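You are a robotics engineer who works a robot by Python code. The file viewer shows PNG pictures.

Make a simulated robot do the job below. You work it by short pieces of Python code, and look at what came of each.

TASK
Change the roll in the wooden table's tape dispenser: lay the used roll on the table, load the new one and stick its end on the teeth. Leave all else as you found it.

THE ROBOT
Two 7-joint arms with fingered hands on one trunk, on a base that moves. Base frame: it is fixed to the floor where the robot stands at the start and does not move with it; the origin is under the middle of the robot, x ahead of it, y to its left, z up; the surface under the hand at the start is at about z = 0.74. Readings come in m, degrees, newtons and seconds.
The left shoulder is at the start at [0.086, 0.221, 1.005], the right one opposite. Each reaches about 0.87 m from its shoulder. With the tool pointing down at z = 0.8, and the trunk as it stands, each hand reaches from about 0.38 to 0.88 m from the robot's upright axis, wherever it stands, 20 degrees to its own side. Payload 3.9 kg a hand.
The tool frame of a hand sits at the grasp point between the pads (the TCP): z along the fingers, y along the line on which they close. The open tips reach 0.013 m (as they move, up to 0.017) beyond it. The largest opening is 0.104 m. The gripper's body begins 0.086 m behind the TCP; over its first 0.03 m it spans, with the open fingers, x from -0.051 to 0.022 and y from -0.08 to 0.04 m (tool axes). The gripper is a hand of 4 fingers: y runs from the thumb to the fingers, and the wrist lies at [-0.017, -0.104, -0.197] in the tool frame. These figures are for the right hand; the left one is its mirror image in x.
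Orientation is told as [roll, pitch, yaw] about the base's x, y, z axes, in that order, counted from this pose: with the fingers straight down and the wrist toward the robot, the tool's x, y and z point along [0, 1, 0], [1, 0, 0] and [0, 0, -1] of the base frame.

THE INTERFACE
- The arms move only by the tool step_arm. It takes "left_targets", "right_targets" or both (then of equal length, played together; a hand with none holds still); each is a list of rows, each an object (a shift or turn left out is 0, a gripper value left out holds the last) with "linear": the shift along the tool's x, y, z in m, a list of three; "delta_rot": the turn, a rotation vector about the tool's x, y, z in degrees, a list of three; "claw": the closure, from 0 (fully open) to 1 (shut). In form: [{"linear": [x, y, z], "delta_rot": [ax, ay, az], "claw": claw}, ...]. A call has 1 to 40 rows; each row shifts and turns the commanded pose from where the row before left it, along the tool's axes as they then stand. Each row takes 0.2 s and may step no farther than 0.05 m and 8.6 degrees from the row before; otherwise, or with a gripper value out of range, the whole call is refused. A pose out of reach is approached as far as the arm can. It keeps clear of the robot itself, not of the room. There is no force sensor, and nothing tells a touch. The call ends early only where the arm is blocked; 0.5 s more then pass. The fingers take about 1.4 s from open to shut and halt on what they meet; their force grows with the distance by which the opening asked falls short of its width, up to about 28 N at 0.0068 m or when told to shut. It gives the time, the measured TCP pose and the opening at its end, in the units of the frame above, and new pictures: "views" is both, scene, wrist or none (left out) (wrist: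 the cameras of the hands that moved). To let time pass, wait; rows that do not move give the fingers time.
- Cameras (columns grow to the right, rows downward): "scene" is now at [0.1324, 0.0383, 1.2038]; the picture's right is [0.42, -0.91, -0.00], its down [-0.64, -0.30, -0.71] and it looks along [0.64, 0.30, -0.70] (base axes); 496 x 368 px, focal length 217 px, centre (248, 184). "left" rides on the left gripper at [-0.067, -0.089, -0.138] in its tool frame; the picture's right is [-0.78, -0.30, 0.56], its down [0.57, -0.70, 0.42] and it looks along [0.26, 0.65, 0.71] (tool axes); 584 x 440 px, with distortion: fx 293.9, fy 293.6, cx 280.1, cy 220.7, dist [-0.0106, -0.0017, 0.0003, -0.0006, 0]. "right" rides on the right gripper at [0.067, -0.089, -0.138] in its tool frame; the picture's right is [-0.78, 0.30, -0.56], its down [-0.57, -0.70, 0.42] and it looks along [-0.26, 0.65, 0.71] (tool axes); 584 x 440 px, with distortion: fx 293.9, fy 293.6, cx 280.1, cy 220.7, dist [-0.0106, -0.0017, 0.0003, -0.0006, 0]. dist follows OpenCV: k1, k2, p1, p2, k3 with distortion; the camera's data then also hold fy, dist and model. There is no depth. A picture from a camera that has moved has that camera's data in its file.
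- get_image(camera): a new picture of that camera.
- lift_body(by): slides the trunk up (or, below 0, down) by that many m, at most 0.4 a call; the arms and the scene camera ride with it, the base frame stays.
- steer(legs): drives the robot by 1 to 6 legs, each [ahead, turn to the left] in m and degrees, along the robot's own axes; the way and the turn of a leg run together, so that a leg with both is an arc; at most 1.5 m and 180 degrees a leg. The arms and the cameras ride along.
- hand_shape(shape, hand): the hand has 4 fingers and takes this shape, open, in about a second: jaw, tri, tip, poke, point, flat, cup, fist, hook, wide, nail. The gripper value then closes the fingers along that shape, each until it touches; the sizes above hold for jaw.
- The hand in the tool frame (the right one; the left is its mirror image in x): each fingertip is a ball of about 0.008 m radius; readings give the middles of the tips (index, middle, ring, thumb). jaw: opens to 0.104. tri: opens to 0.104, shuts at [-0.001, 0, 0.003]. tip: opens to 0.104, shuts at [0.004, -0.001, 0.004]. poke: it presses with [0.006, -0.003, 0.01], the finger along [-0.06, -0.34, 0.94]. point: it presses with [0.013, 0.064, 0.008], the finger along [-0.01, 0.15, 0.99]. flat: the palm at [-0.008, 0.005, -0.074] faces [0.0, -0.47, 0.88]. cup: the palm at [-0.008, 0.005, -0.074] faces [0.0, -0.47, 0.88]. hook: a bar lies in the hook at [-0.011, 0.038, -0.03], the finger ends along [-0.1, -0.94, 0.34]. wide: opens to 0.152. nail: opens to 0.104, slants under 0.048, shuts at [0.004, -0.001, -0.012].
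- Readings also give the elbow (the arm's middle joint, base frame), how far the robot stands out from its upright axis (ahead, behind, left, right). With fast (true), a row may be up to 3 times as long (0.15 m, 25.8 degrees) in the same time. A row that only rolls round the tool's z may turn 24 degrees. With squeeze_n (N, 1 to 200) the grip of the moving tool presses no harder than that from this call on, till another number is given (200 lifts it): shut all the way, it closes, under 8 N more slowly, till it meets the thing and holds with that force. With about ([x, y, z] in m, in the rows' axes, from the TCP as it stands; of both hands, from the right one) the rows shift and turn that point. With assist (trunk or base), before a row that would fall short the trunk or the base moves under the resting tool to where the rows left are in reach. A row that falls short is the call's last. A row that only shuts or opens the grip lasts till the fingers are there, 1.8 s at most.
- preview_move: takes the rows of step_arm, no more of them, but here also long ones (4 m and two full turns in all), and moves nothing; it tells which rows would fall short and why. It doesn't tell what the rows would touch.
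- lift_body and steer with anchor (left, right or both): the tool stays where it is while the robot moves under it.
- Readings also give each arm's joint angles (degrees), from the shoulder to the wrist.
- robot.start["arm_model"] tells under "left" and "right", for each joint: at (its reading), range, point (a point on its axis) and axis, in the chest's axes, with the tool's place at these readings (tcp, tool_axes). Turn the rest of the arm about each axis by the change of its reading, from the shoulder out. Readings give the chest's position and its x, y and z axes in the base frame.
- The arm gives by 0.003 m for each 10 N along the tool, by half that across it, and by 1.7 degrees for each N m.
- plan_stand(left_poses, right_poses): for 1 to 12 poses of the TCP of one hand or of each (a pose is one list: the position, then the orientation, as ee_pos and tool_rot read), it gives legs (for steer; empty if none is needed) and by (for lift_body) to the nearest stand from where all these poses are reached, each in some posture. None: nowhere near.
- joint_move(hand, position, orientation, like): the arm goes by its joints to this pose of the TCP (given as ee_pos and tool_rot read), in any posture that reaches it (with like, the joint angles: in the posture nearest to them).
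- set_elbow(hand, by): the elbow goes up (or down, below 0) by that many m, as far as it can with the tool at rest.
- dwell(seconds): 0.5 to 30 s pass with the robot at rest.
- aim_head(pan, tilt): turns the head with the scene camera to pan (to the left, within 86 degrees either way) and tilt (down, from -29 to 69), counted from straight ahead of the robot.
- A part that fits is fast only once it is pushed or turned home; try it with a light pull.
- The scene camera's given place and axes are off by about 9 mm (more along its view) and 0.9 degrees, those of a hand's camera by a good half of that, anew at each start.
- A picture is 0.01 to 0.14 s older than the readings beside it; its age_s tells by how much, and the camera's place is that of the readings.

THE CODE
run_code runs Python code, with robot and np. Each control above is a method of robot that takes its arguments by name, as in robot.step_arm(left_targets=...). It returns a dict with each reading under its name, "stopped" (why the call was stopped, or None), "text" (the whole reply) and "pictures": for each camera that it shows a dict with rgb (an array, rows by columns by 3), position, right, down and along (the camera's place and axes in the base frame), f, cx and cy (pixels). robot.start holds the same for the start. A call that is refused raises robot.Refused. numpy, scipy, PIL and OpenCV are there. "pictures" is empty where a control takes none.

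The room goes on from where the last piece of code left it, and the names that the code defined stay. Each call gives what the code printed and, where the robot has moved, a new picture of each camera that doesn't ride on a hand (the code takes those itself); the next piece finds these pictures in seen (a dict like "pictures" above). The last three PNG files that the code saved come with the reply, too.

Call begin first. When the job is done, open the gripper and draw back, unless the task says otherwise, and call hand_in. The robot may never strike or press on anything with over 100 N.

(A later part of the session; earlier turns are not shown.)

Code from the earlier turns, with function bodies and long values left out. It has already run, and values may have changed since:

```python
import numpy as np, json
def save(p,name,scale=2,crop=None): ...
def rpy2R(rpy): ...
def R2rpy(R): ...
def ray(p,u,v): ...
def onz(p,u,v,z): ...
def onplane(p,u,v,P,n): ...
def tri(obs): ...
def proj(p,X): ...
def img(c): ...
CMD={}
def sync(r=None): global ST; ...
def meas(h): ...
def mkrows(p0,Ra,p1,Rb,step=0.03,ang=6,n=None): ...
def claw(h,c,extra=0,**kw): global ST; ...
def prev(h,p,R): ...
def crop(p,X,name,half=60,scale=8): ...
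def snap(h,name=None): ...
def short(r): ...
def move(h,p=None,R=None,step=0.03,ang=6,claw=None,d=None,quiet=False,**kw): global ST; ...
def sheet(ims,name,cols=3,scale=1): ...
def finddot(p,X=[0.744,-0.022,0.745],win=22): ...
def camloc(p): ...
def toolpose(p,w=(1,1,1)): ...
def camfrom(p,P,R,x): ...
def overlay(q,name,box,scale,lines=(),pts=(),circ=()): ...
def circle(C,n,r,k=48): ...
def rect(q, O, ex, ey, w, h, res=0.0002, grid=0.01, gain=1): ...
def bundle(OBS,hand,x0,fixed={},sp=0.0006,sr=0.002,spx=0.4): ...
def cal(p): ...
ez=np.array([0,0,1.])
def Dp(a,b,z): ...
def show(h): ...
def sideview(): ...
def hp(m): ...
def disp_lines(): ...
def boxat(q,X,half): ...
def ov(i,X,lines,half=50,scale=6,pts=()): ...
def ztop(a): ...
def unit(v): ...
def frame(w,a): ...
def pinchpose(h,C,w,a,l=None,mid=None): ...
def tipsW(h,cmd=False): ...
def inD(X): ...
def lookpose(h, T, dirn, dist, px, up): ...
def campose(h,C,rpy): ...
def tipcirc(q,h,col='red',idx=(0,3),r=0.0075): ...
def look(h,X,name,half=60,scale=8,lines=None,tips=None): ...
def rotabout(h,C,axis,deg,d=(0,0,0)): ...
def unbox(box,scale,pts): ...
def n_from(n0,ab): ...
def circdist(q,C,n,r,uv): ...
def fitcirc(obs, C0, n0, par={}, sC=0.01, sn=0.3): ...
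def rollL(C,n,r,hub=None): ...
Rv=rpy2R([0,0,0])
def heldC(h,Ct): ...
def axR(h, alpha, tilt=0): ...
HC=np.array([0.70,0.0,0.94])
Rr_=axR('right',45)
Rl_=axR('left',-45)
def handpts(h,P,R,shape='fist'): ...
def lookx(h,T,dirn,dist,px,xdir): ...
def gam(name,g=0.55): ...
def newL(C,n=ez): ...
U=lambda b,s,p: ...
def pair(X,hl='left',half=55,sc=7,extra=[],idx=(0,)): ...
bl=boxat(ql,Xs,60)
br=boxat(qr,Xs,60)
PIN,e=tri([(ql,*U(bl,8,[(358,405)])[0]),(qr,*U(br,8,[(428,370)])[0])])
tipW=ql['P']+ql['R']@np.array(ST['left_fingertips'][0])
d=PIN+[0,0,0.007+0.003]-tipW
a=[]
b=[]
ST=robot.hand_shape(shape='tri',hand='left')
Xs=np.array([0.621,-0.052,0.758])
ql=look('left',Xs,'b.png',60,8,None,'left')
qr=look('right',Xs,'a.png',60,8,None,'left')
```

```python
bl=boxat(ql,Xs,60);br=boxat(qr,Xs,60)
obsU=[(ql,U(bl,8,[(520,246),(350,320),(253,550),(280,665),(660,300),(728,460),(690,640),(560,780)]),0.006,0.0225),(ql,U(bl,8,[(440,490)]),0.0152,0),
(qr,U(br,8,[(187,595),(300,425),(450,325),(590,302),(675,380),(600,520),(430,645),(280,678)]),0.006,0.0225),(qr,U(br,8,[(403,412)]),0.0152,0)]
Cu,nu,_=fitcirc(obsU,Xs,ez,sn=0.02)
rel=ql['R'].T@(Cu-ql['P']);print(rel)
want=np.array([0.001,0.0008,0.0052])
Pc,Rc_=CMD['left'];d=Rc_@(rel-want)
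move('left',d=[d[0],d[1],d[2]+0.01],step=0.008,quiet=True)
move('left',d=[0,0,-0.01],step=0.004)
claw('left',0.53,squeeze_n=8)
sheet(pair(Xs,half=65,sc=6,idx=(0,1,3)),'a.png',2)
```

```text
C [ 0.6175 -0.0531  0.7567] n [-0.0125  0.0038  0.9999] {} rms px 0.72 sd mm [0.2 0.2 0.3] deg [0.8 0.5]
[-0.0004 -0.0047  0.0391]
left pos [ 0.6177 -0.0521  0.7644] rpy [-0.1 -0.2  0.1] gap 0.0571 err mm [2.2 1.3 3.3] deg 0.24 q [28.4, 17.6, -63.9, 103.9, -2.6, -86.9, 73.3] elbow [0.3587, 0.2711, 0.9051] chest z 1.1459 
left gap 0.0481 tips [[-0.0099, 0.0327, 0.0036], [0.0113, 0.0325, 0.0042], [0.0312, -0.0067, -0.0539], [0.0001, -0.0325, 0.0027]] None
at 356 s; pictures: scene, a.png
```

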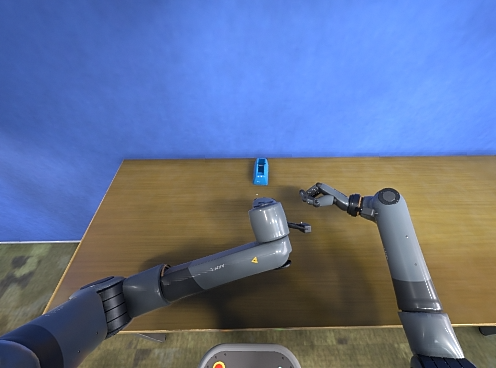

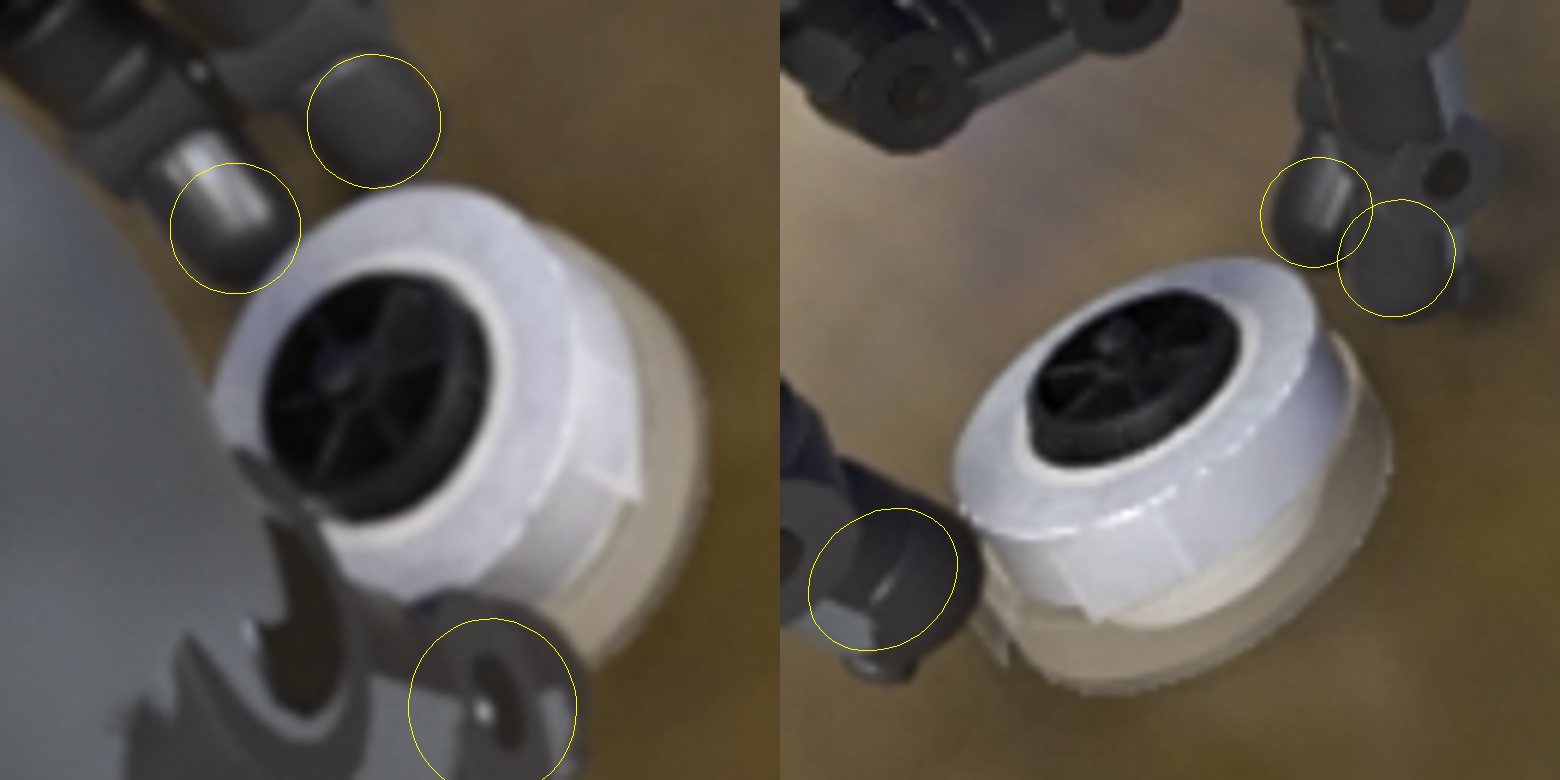

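```python
move('left',d=[-0.001,0,-0.001],step=0.002,quiet=True)
claw('left',1.0,extra=2,squeeze_n=8)
move('left',d=[0,0,0.02],step=0.003)
sheet(pair(Xs+[0,0,0.012],half=65,sc=6,hl=None),'a.png',2)
move('right',[0.68,-0.22,0.88],[55,-5,10],step=0.02)
ST=robot.hand_shape(shape='tri',hand='right')
claw('right',0.42,squeeze_n=8)
CtL=np.array([0.0005,0.0008,0.0048])
move('left',[0.68,0.04,0.90],Rv,step=0.02,quiet=True)
move('left',HC-Rl_@CtL,Rl_,ang=4)
move('right',HC+[0,-0.12,0],Rr_,ang=5,step=0.02)
move('right',HC+[0,-0.035,0],Rr_,step=0.02)
Cn=heldC('left',CtL)
qr=look('right',Cn,'b.png',70,7,rollL(Cn,np.array([0,1.,0]),0.0225),'right')
ql=look('left',Cn,'c.png',70,7,rollL(Cn,np.array([0,1.,0]),0.0225),'left')
```

```text
left gap 0.0379 tips [[-0.0093, 0.0269, 0.0037], [0.0112, 0.0262, 0.0046], [0.0294, -0.0073, -0.0607], [0.0003, -0.0283, 0.0038]] None
left pos [ 0.6155 -0.0523  0.7847] rpy [-0.1 -0.2  0.1] gap 0.0372 err mm [1.  1.1 4.6] deg 0.24 q [29.0, 17.3, -62.6, 106.1, -1.8, -89.7, 72.1] elbow [0.3601, 0.2689, 0.9071] chest z 1.1459 
right pos [ 0.6798 -0.22    0.8797] rpy [54.9 -4.9 10.5] gap 0.0 err mm [-0.2  0.  -0.3] deg 0.51 q [5.9, 27.2, 10.1, 106.2, 80.7, -72.7, 11.1] elbow [0.2613, -0.3592, 0.8931] chest z 1.1459 
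right gap 0.0615 tips [[0.0099, 0.0382, 0.0042], [-0.0109, 0.0376, 0.004], [-0.0297, -0.007, -0.054], [0.0004, -0.0382, 0.0024]] None
left pos [0.7007 0.0059 0.9417] rpy [-90.  -45.1  -0.1] gap 0.0371 err mm [1.6 1.1 1.9] deg 0.14 q [13.4, 15.3, -7.9, 89.3, 132.1, -50.2, -47.2] elbow [0.3036, 0.2917, 0.8778] chest z 1.1461 
right pos [ 0.6992 -0.1177  0.9409] rpy [89.8 45.1  0.1] gap 0.0615 err mm [-0.8  2.3  0.9] deg 0.3 q [10.2, 19.0, 2.4, 113.1, 69.9, -76.5, 84.7] elbow [0.2825, -0.3166, 0.8853] chest z 1.1461 
right pos [ 0.6995 -0.0347  0.9408] rpy [89.8 45.   0.1] gap 0.0615 err mm [-0.5  0.3  0.8] deg 0.28 q [11.7, 13.8, -8.2, 114.7, 59.0, -71.0, 91.1] elbow [0.2902, -0.2817, 0.8763] chest z 1.1461
at 376 s; pictures: scene, a.png, b.png, c.png
```

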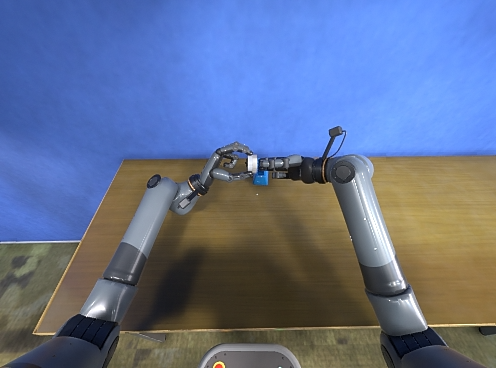

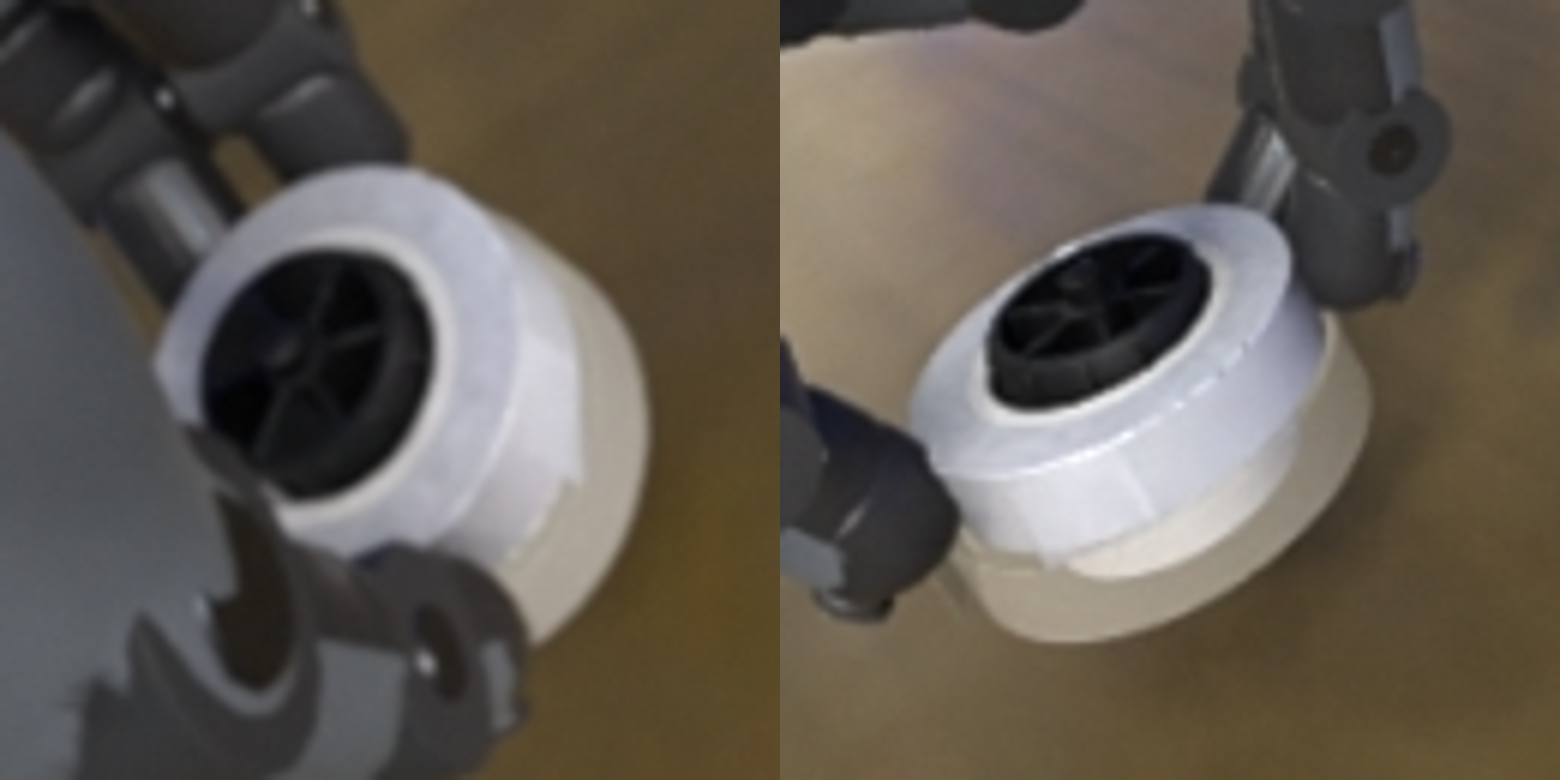

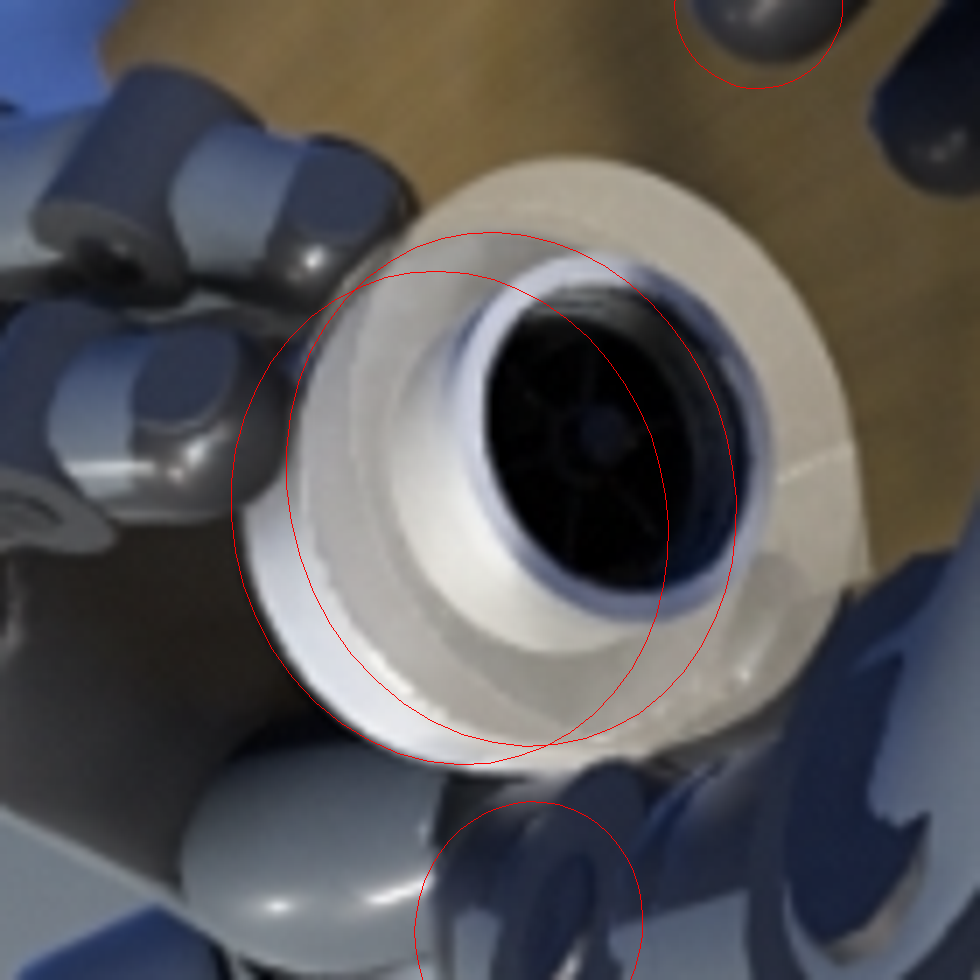

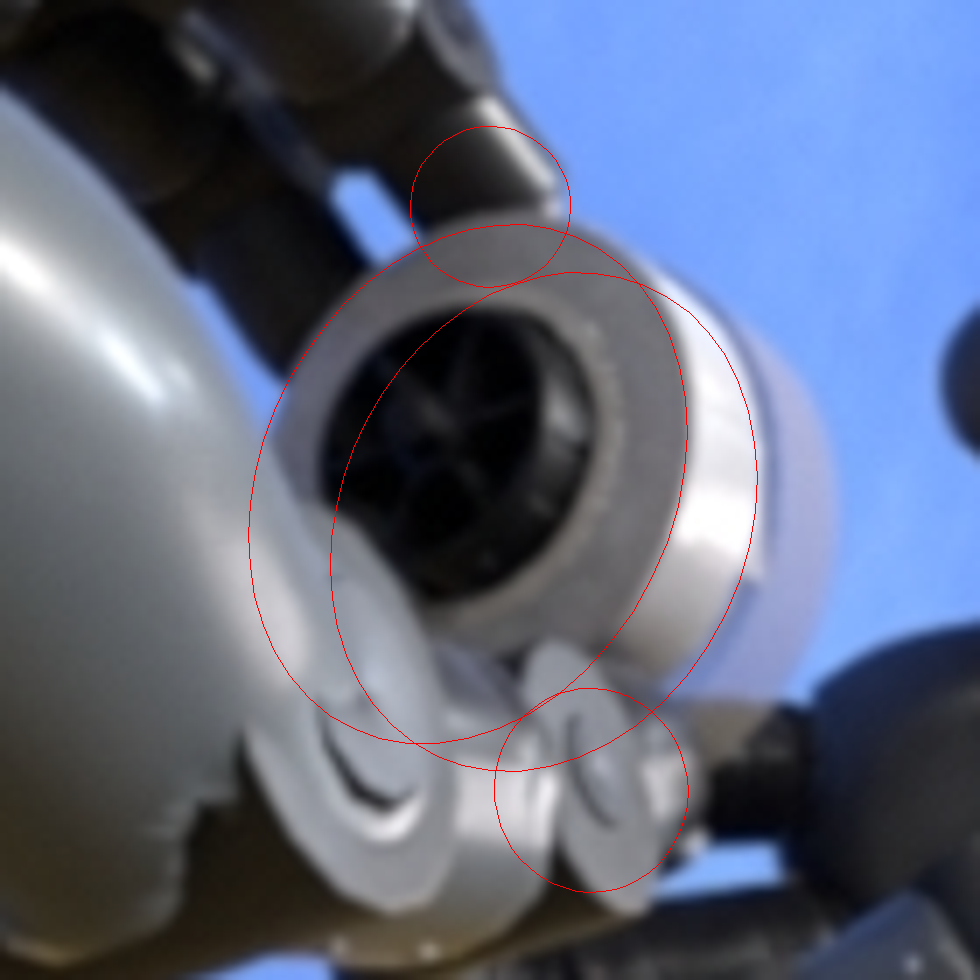

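```python
br=boxat(qr,Cn,70);bl=boxat(ql,Cn,70)
obs=[(qr,U(br,7,[(570,155),(720,210),(830,360),(430,210)]),0.006,0.0242),(qr,U(br,7,[(487,400),(530,530),(630,592),(748,470),(690,325),(590,285)]),0.006,0.0128),
(qr,U(br,7,[(302,450),(340,620),(450,730)]),-0.006,0.0242),(qr,U(br,7,[(398,470),(460,600),(560,652)]),-0.006,0.01525),(qr,U(br,7,[(605,435)]),'pin',0),
(qr,U(br,7,[(245,520),(280,650),(370,742)]),'u',0.0225)]
Cw,nw,pp=fitcirc(obs,Cn+[0,-0.012,0],[0,-1,0],dict(pin=0.0035,u=-0.018),sC=0.004,sn=0.1)
rel=qr['R'].T@(Cw-qr['P']);print(rel,qr['R'].T@nw)
sheet([ov(-2,Cn,newL(Cw,nw),70,6),ov(-1,Cn,newL(Cw,nw),70,6)],'a.png',2)
```

```text
C [ 0.7021 -0.0118  0.9402] n [ 0.0385 -0.9992 -0.0091] {'pin': 0.0032, 'u': -0.0215} rms px 0.43 sd mm [0.2 0.9 0.6] deg [1.1 1. ]
[0.0011 0.0021 0.0229] [ 0.0176  0.0328 -0.9993]
at 376 s; pictures: a.png
```

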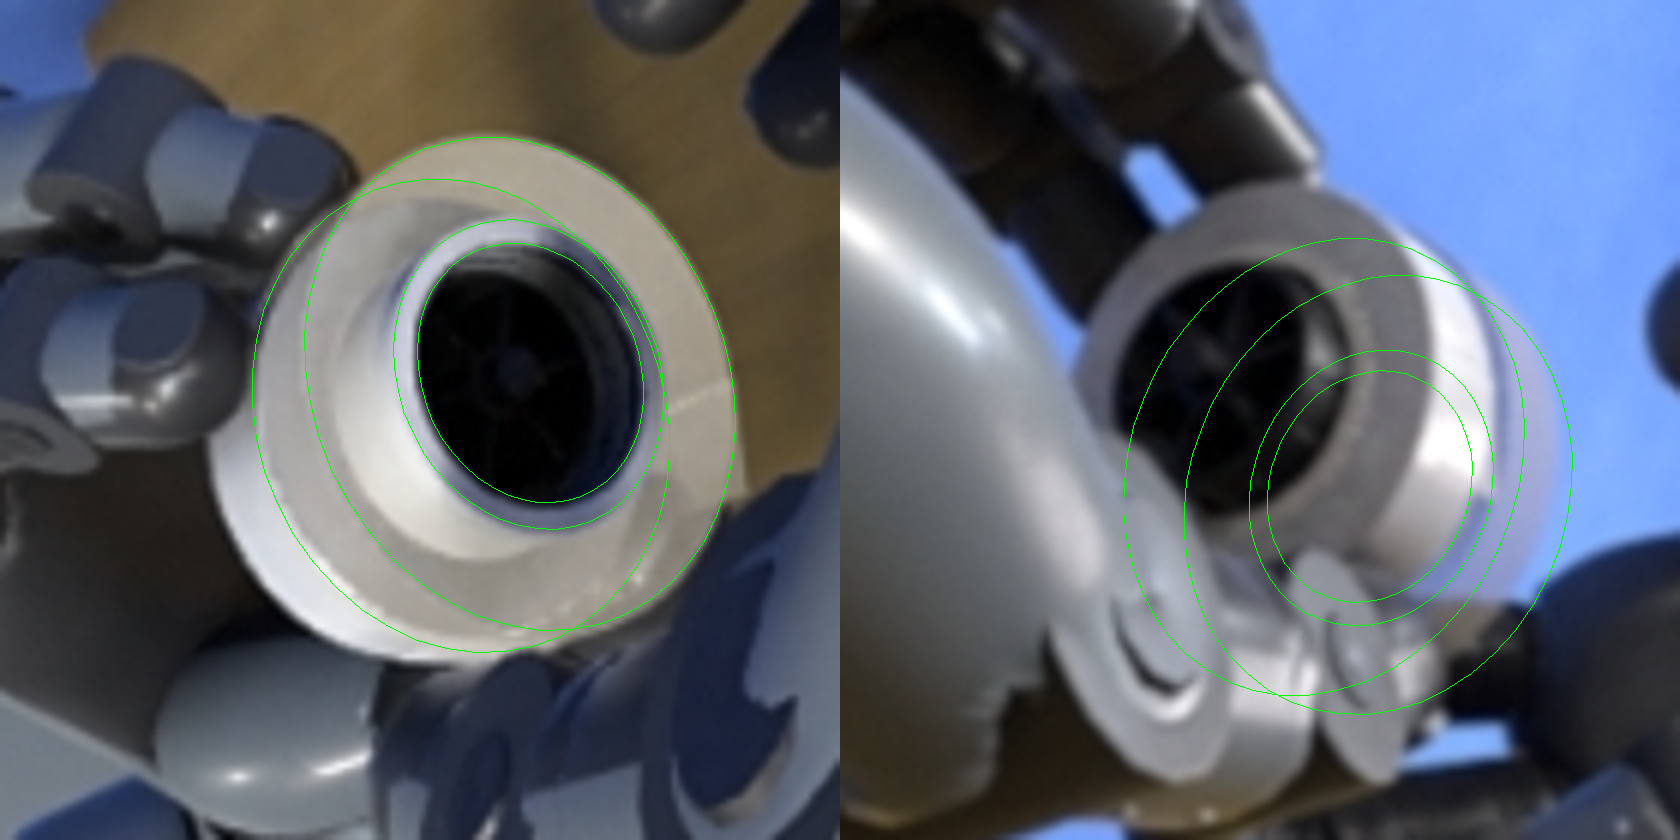

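```python
wantR=np.array([-0.001,0.0008,0.0042])
Pc,Rc_=CMD['right'];d=Rc_@(rel-wantR)
move('right',d=[d[0],d[1]-0.008,d[2]],step=0.005,quiet=True)
move('right',d=[0,0.008,0],step=0.004)
claw('right',0.50,squeeze_n=8)
claw('right',1.0,extra=2,squeeze_n=10)
show('left');show('right')
a=[];b=[]
for dy in [0,0.002,0.002,0.002]:
    if dy: move('right',d=[0,-dy,0],step=0.001);show('left')
    l,r_=pair(Cn+[0,-0.006,0],hl=None,half=60,sc=4);a.append(l);b.append(r_)
sheet(a+b,'a.png',len(a))
```

```text
right pos [ 0.7019 -0.0159  0.9415] rpy [89.8 45.   0.1] gap 0.0615 err mm [-0.5  0.4  0.9] deg 0.28 q [12.6, 12.4, -10.5, 114.0, 56.5, -69.9, 92.5] elbow [0.2941, -0.2765, 0.88] chest z 1.1461 
right gap 0.0522 tips [[0.01, 0.0333, 0.0044], [-0.0105, 0.034, 0.0031], [-0.0297, -0.007, -0.054], [-0.0007, -0.0342, 0.0032]] None
right gap 0.0406 tips [[0.0088, 0.0278, 0.0044], [-0.0109, 0.0279, 0.0037], [-0.0297, -0.0073, -0.0591], [-0.0001, -0.032, 0.0021]] None
left pos [0.7014 0.0081 0.9409] rpy [-89.9 -45.1  -0.2] gap 0.0361 err mm [2.3 3.3 1.1] deg 0.18 q [13.4, 15.4, -7.9, 89.3, 132.0, -50.1, -47.0] elbow [0.3002, 0.2918, 0.8827] chest z 1.1461 
right pos [ 0.7018 -0.0159  0.9415] rpy [89.8 45.   0.1] gap 0.0406 err mm [-0.6  0.4  0.9] deg 0.28 q [12.6, 12.4, -10.5, 114.0, 56.5, -69.9, 92.5] elbow [0.2941, -0.2765, 0.88] chest z 1.1461 
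right pos [ 0.7019 -0.0172  0.9412] rpy [89.8 45.   0.1] gap 0.0404 err mm [-0.5  1.1  0.6] deg 0.28 q [12.6, 12.4, -10.5, 114.0, 56.6, -69.9, 92.5] elbow [0.2941, -0.2765, 0.88] chest z 1.1461 
left pos [0.7013 0.0078 0.9409] rpy [-89.9 -45.1  -0.2] gap 0.0361 err mm [2.2 3.  1.1] deg 0.18 q [13.4, 15.4, -8.0, 89.3, 132.0, -50.1, -47.0] elbow [0.3002, 0.2918, 0.8827] chest z 1.1461 
right pos [ 0.7025 -0.0181  0.9401] rpy [89.8 45.   0.1] gap 0.0409 err mm [ 0.1  2.2 -0.5] deg 0.28 q [12.6, 12.6, -10.2, 114.0, 56.9, -70.0, 92.3] elbow [0.2993, -0.2764, 0.8765] chest z 1.1461 
left pos [0.7014 0.008  0.941 ] rpy [-89.9 -45.1  -0.1] gap 0.0361 err mm [2.3 3.2 1.2] deg 0.13 q [13.4, 15.4, -7.9, 89.3, 132.0, -50.1, -47.0] elbow [0.3002, 0.2918, 0.8827] chest z 1.1461 
right pos [ 0.7028 -0.0206  0.9421] rpy [89.8 45.   0. ] gap 0.0409 err mm [0.4 1.7 1.5] deg 0.2 q [12.4, 12.8, -9.9, 114.2, 57.2, -70.2, 92.2] elbow [0.2913, -0.277, 0.8762] chest z 1.1461 
left pos [0.7013 0.0082 0.941 ] rpy [-89.9 -45.1  -0.2] gap 0.0365 err mm [2.2 3.4 1.2] deg 0.18 q [13.4, 15.4, -7.9, 89.4, 132.0, -50.1, -47.0] elbow [0.3002, 0.2918, 0.8827] chest z 1.1461
at 383 s; pictures: scene, a.png
```

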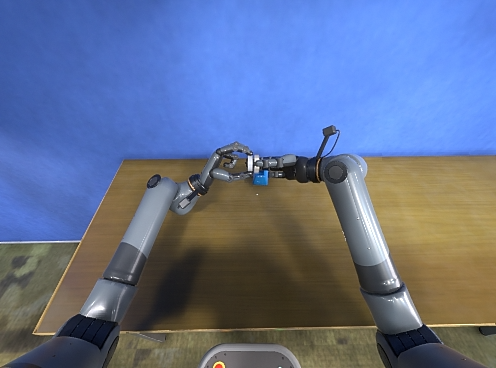

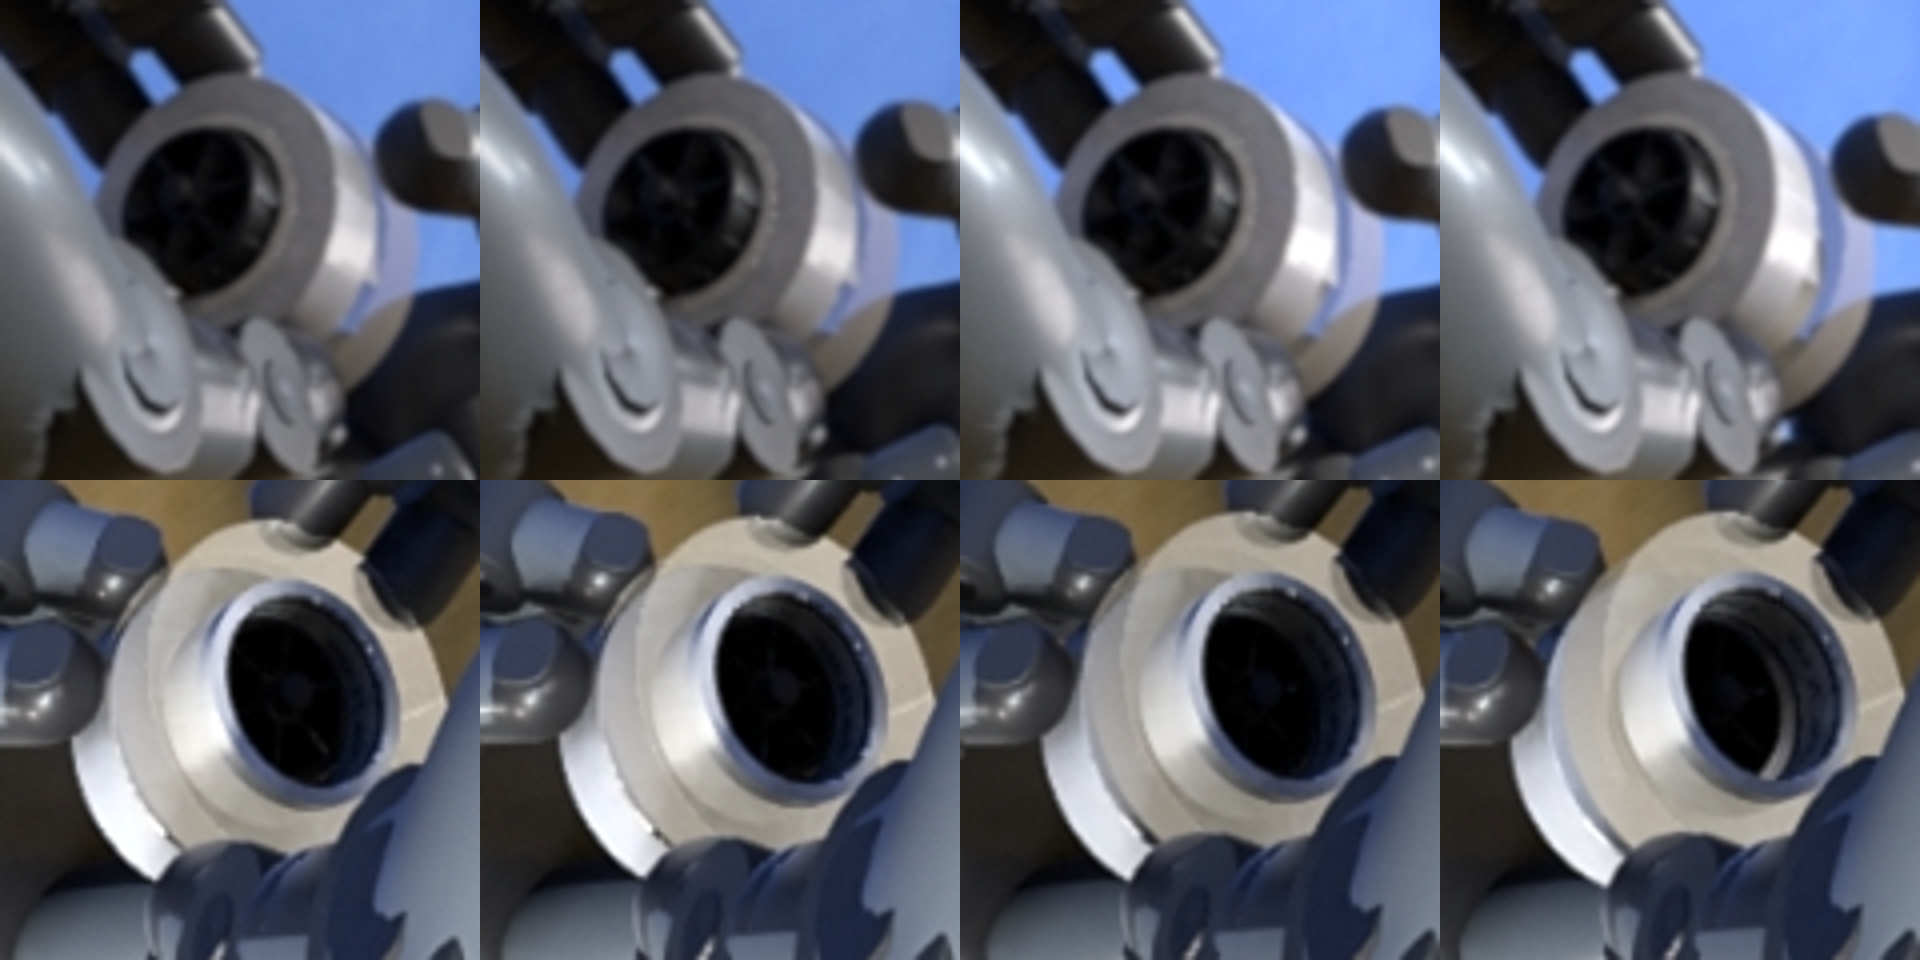

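```python
move('right',d=[0,-0.012,0],step=0.002)
move('right',d=[0,-0.05,0],step=0.01)
print(ST['right_fingertips'],ST['left_fingertips'])
Cr=heldC('right',wantR)
qr=look('right',Cr,'a.png',70,7,newL(Cr,np.array([0,-1.,0])),'right')
ql=look('left',Cn,'b.png',80,6,newL(Cr,np.array([0,1.,0])),None)
```

```text
right pos [ 0.7021 -0.0336  0.9398] rpy [89.8 45.   0.1] gap 0.0409 err mm [-0.3  0.7 -0.8] deg 0.28 q [12.1, 13.7, -8.4, 114.3, 58.9, -70.9, 91.2] elbow [0.2924, -0.2845, 0.8782] chest z 1.1461 
right pos [ 0.7031 -0.0818  0.9405] rpy [89.8 45.   0.1] gap 0.0409 err mm [ 0.7  2.5 -0.1] deg 0.28 q [11.2, 17.1, -2.3, 113.7, 65.6, -73.8, 87.4] elbow [0.287, -0.3059, 0.881] chest z 1.1461 
[[0.0088, 0.0278, 0.0044], [-0.0109, 0.0275, 0.004], [-0.03, -0.005, -0.0635], [-0.0013, -0.0297, 0.0028]] [[-0.0097, 0.0267, 0.0039], [0.0112, 0.0262, 0.0046], [0.0299, -0.0049, -0.0653], [0.0005, -0.0276, 0.0032]]
at 386 s; pictures: scene, a.png, b.png
```

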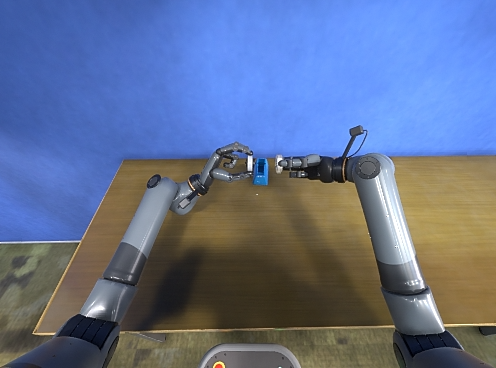

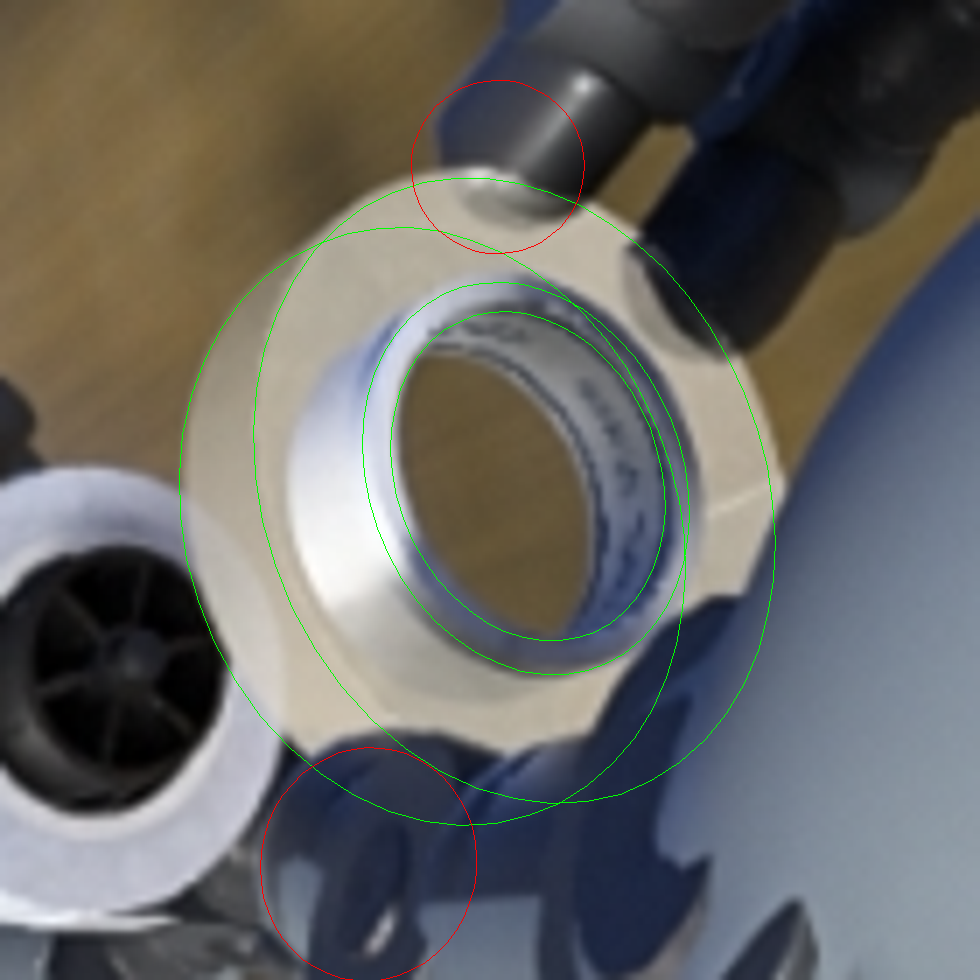

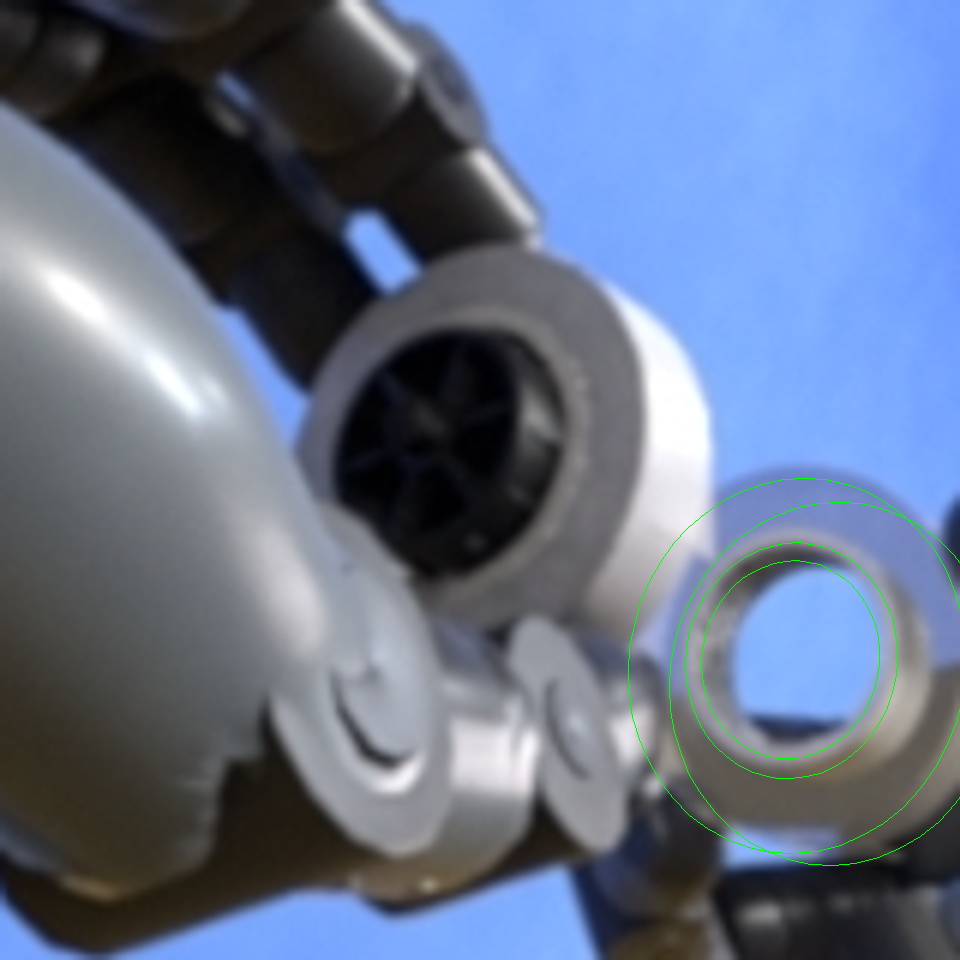

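```python
move('left',d=[0,0.12,0.0],step=0.02,quiet=True)
NC=np.array([0.665,-0.04,0.7480])
move('right',[0.68,-0.08,0.88],Rv,step=0.02,ang=5)
move('right',NC+[0,0,0.025]-Rv@wantR,Rv,step=0.02)
move('right',[CMD['right'][0][0],CMD['right'][0][1],0.7575],Rv,step=0.004)
move('right',d=[0,0,-0.002],step=0.001)
move('right',d=[0,0,-0.002],step=0.001)
claw('right',0.42,extra=1,squeeze_n=8)
move('right',d=[0,0,0.04],step=0.008)
qr=look('right',NC,'a.png',70,7,newL(NC),'right')
```

```text
right pos [ 0.6809 -0.0789  0.8814] rpy [-0.5 -0.1  0.6] gap 0.0405 err mm [0.9 1.1 1.4] deg 0.79 q [34.3, 38.0, -46.9, 119.4, 19.6, -90.2, 62.2] elbow [0.3836, -0.3661, 0.9646] chest z 1.1467 
right pos [ 0.6645 -0.0372  0.7767] rpy [-0.3  0.   0.5] gap 0.0404 err mm [ 0.3  1.8 -0.5] deg 0.58 q [29.4, 31.3, -57.5, 109.0, 7.2, -80.6, 68.0] elbow [0.3633, -0.3387, 0.9342] chest z 1.1467 
right pos [ 0.6635 -0.0385  0.7583] rpy [-0.3  0.   0.5] gap 0.0404 err mm [-0.7  0.5  0.8] deg 0.58 q [28.9, 31.4, -59.0, 106.8, 6.1, -77.9, 69.3] elbow [0.3593, -0.3368, 0.9301] chest z 1.1459 
right pos [ 0.664  -0.0388  0.757 ] rpy [-0.3  0.   0.4] gap 0.0408 err mm [-0.2  0.2  1.5] deg 0.5 q [28.8, 31.4, -59.1, 106.6, 6.0, -77.7, 69.3] elbow [0.3581, -0.3391, 0.9282] chest z 1.1459 
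right pos [ 0.6649 -0.0397  0.7545] rpy [-0.3  0.   0.5] gap 0.0408 err mm [ 0.7 -0.7  1. ] deg 0.58 q [28.8, 31.3, -59.1, 106.3, 5.9, -77.5, 69.3] elbow [0.3581, -0.3391, 0.9282] chest z 1.1459 
right gap 0.0612 tips [[0.0111, 0.0385, 0.0043], [-0.0106, 0.0369, 0.004], [-0.0306, -0.0062, -0.0552], [0.0003, -0.0389, 0.0031]] None
right pos [ 0.6639 -0.0391  0.7946] rpy [-0.3  0.   0.4] gap 0.0613 err mm [-0.3 -0.1  1.1] deg 0.5 q [30.2, 31.9, -56.3, 111.2, 8.6, -82.9, 67.4] elbow [0.3655, -0.3423, 0.9352] chest z 1.1459
at 399 s; pictures: scene, a.png
```

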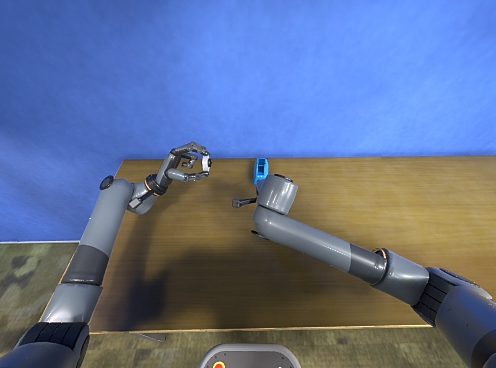

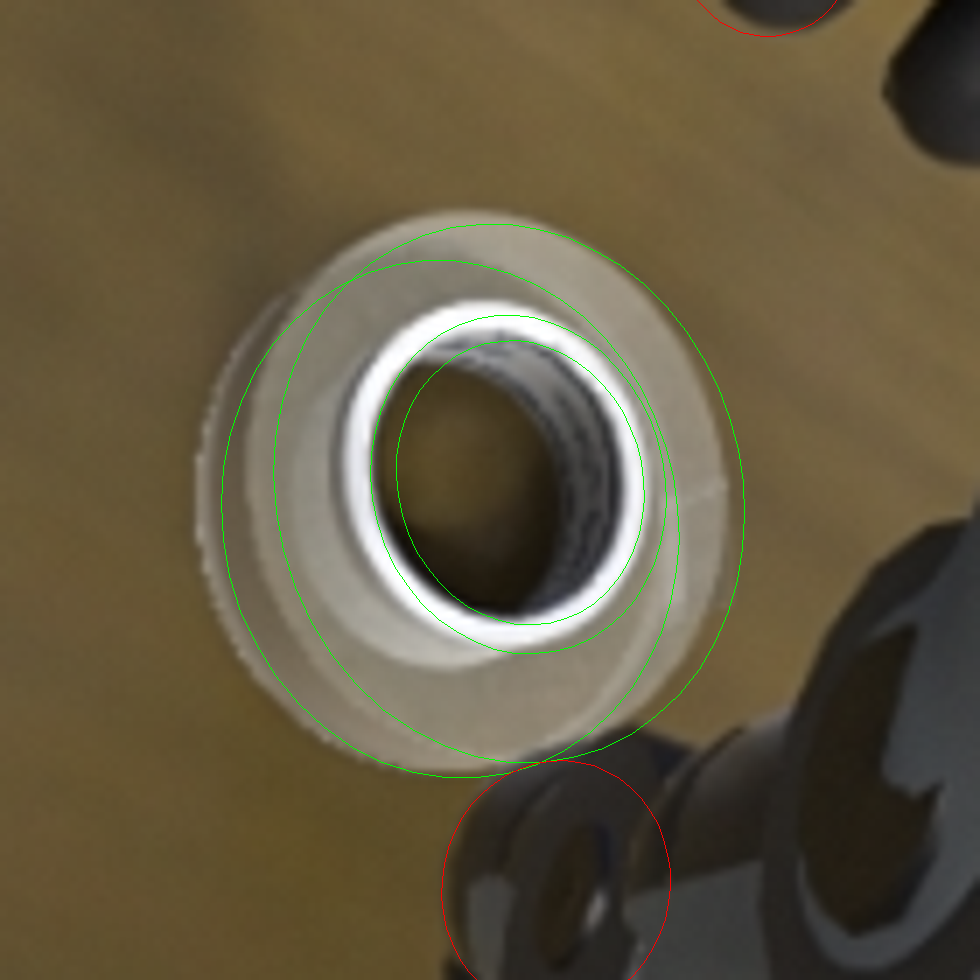

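```python
br=boxat(qr,NC,70)
obs=[(qr,U(br,7,[(470,208),(620,275),(725,480),(690,650),(247,430),(330,255)]),0.006,0.0242),(qr,U(br,7,[(372,450),(420,570),(510,617),(622,490),(570,370),(480,328)]),0.006,0.0128),(qr,U(br,7,[(195,500),(260,680),(430,772)]),-0.006,0.0242)]
NC,_,_=fitcirc(obs,NC,ez,sn=0.003,sC=0.003)
move('right',[0.68,-0.10,0.88],Rv,step=0.02,quiet=True)
move('right',HC+[0,-0.10,0],Rr_,ang=5,step=0.02)
move('left',HC-Rl_@CtL,Rl_,step=0.02)
move('right',HC+[0,-0.03,0],Rr_,step=0.02)
Cn=heldC('left',CtL)
qr=look('right',Cn,'b.png',70,7,rollL(Cn,np.array([0,1.,0]),0.0225),'right')
```

```text
C [ 0.6641 -0.037   0.7493] n [0.0008 0.     1.    ] {} rms px 0.42 sd mm [0.3 0.3 0.8] deg [0.2 0.2]
right pos [ 0.7006 -0.0989  0.9401] rpy [90.1 44.9  0.5] gap 0.0613 err mm [0.6 1.1 0.1] deg 0.45 q [10.5, 18.7, -0.3, 113.5, 68.4, -74.5, 86.0] elbow [0.2859, -0.3148, 0.8787] chest z 1.146 
left pos [0.6998 0.0063 0.9405] rpy [-90.  -45.1  -0.1] gap 0.0382 err mm [0.7 1.5 0.7] deg 0.14 q [13.4, 15.3, -8.1, 89.1, 132.2, -50.1, -47.4] elbow [0.2971, 0.291, 0.8815] chest z 1.146 
right pos [ 0.7004 -0.0286  0.9403] rpy [89.9 44.9  0.4] gap 0.0613 err mm [0.4 1.4 0.3] deg 0.49 q [12.2, 14.2, -9.3, 114.3, 59.1, -70.0, 91.6] elbow [0.2944, -0.2851, 0.8749] chest z 1.146
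at 408 s; pictures: scene, b.png
```

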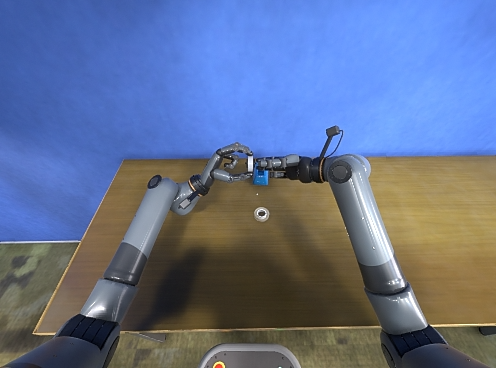

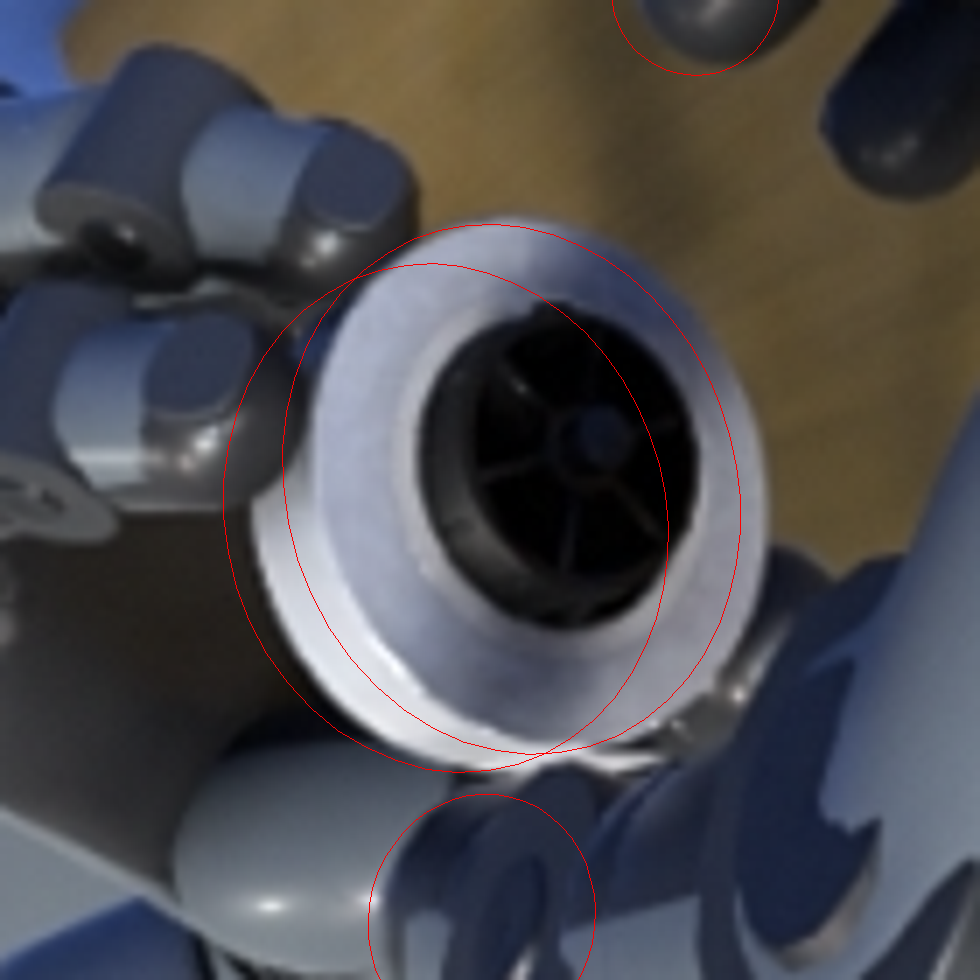

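```python
br=boxat(qr,Cn,70)
obs=[(qr,U(br,7,[(510,216),(400,260),(313,430),(350,610),(450,715),(650,270),(765,470),(735,640)]),0.006,0.0225),(qr,U(br,7,[(252,510),(290,640),(400,745)]),-0.006,0.0225),(qr,U(br,7,[(600,435)]),0.0152,0)]
Cu,nu,_=fitcirc(obs,Cn,[0,-1,0],sC=0.004,sn=0.1)
rel=qr['R'].T@(Cu-qr['P']);print(rel)
wantR=np.array([-0.001,0.0008,0.0052])
Pc,Rc_=CMD['right'];d=Rc_@(rel-wantR)
move('right',d=[d[0],d[1]-0.01,d[2]],step=0.006,quiet=True)
move('right',d=[0,0.01,0],step=0.004)
claw('right',0.53,squeeze_n=8)
claw('right',1.0,extra=2,squeeze_n=8)
sheet(pair(Cn,hl='right',half=65,sc=6,idx=(0,1,3)),'a.png',2)
```

```text
C [0.7005 0.001  0.9384] n [ 0.0257 -0.9995  0.0198] {} rms px 0.37 sd mm [0.2 0.9 0.6] deg [1.1 1.1]
[-0.0012  0.0018  0.03  ]
right pos [ 0.7    -0.0041  0.9409] rpy [89.9 44.9  0.4] gap 0.0613 err mm [-0.6  1.1  1.7] deg 0.49 q [12.8, 12.4, -12.3, 113.9, 55.7, -68.5, 93.3] elbow [0.2956, -0.2739, 0.8757] chest z 1.146 
right gap 0.0491 tips [[0.0102, 0.0317, 0.0042], [-0.0114, 0.0327, 0.0029], [-0.03, -0.0069, -0.0538], [0.0007, -0.0327, 0.0028]] None
right gap 0.0389 tips [[0.0089, 0.0266, 0.004], [-0.0107, 0.0253, 0.0027], [-0.03, -0.0066, -0.0591], [0.0005, -0.0286, 0.003]] None
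at 413 s; pictures: scene, a.png
```

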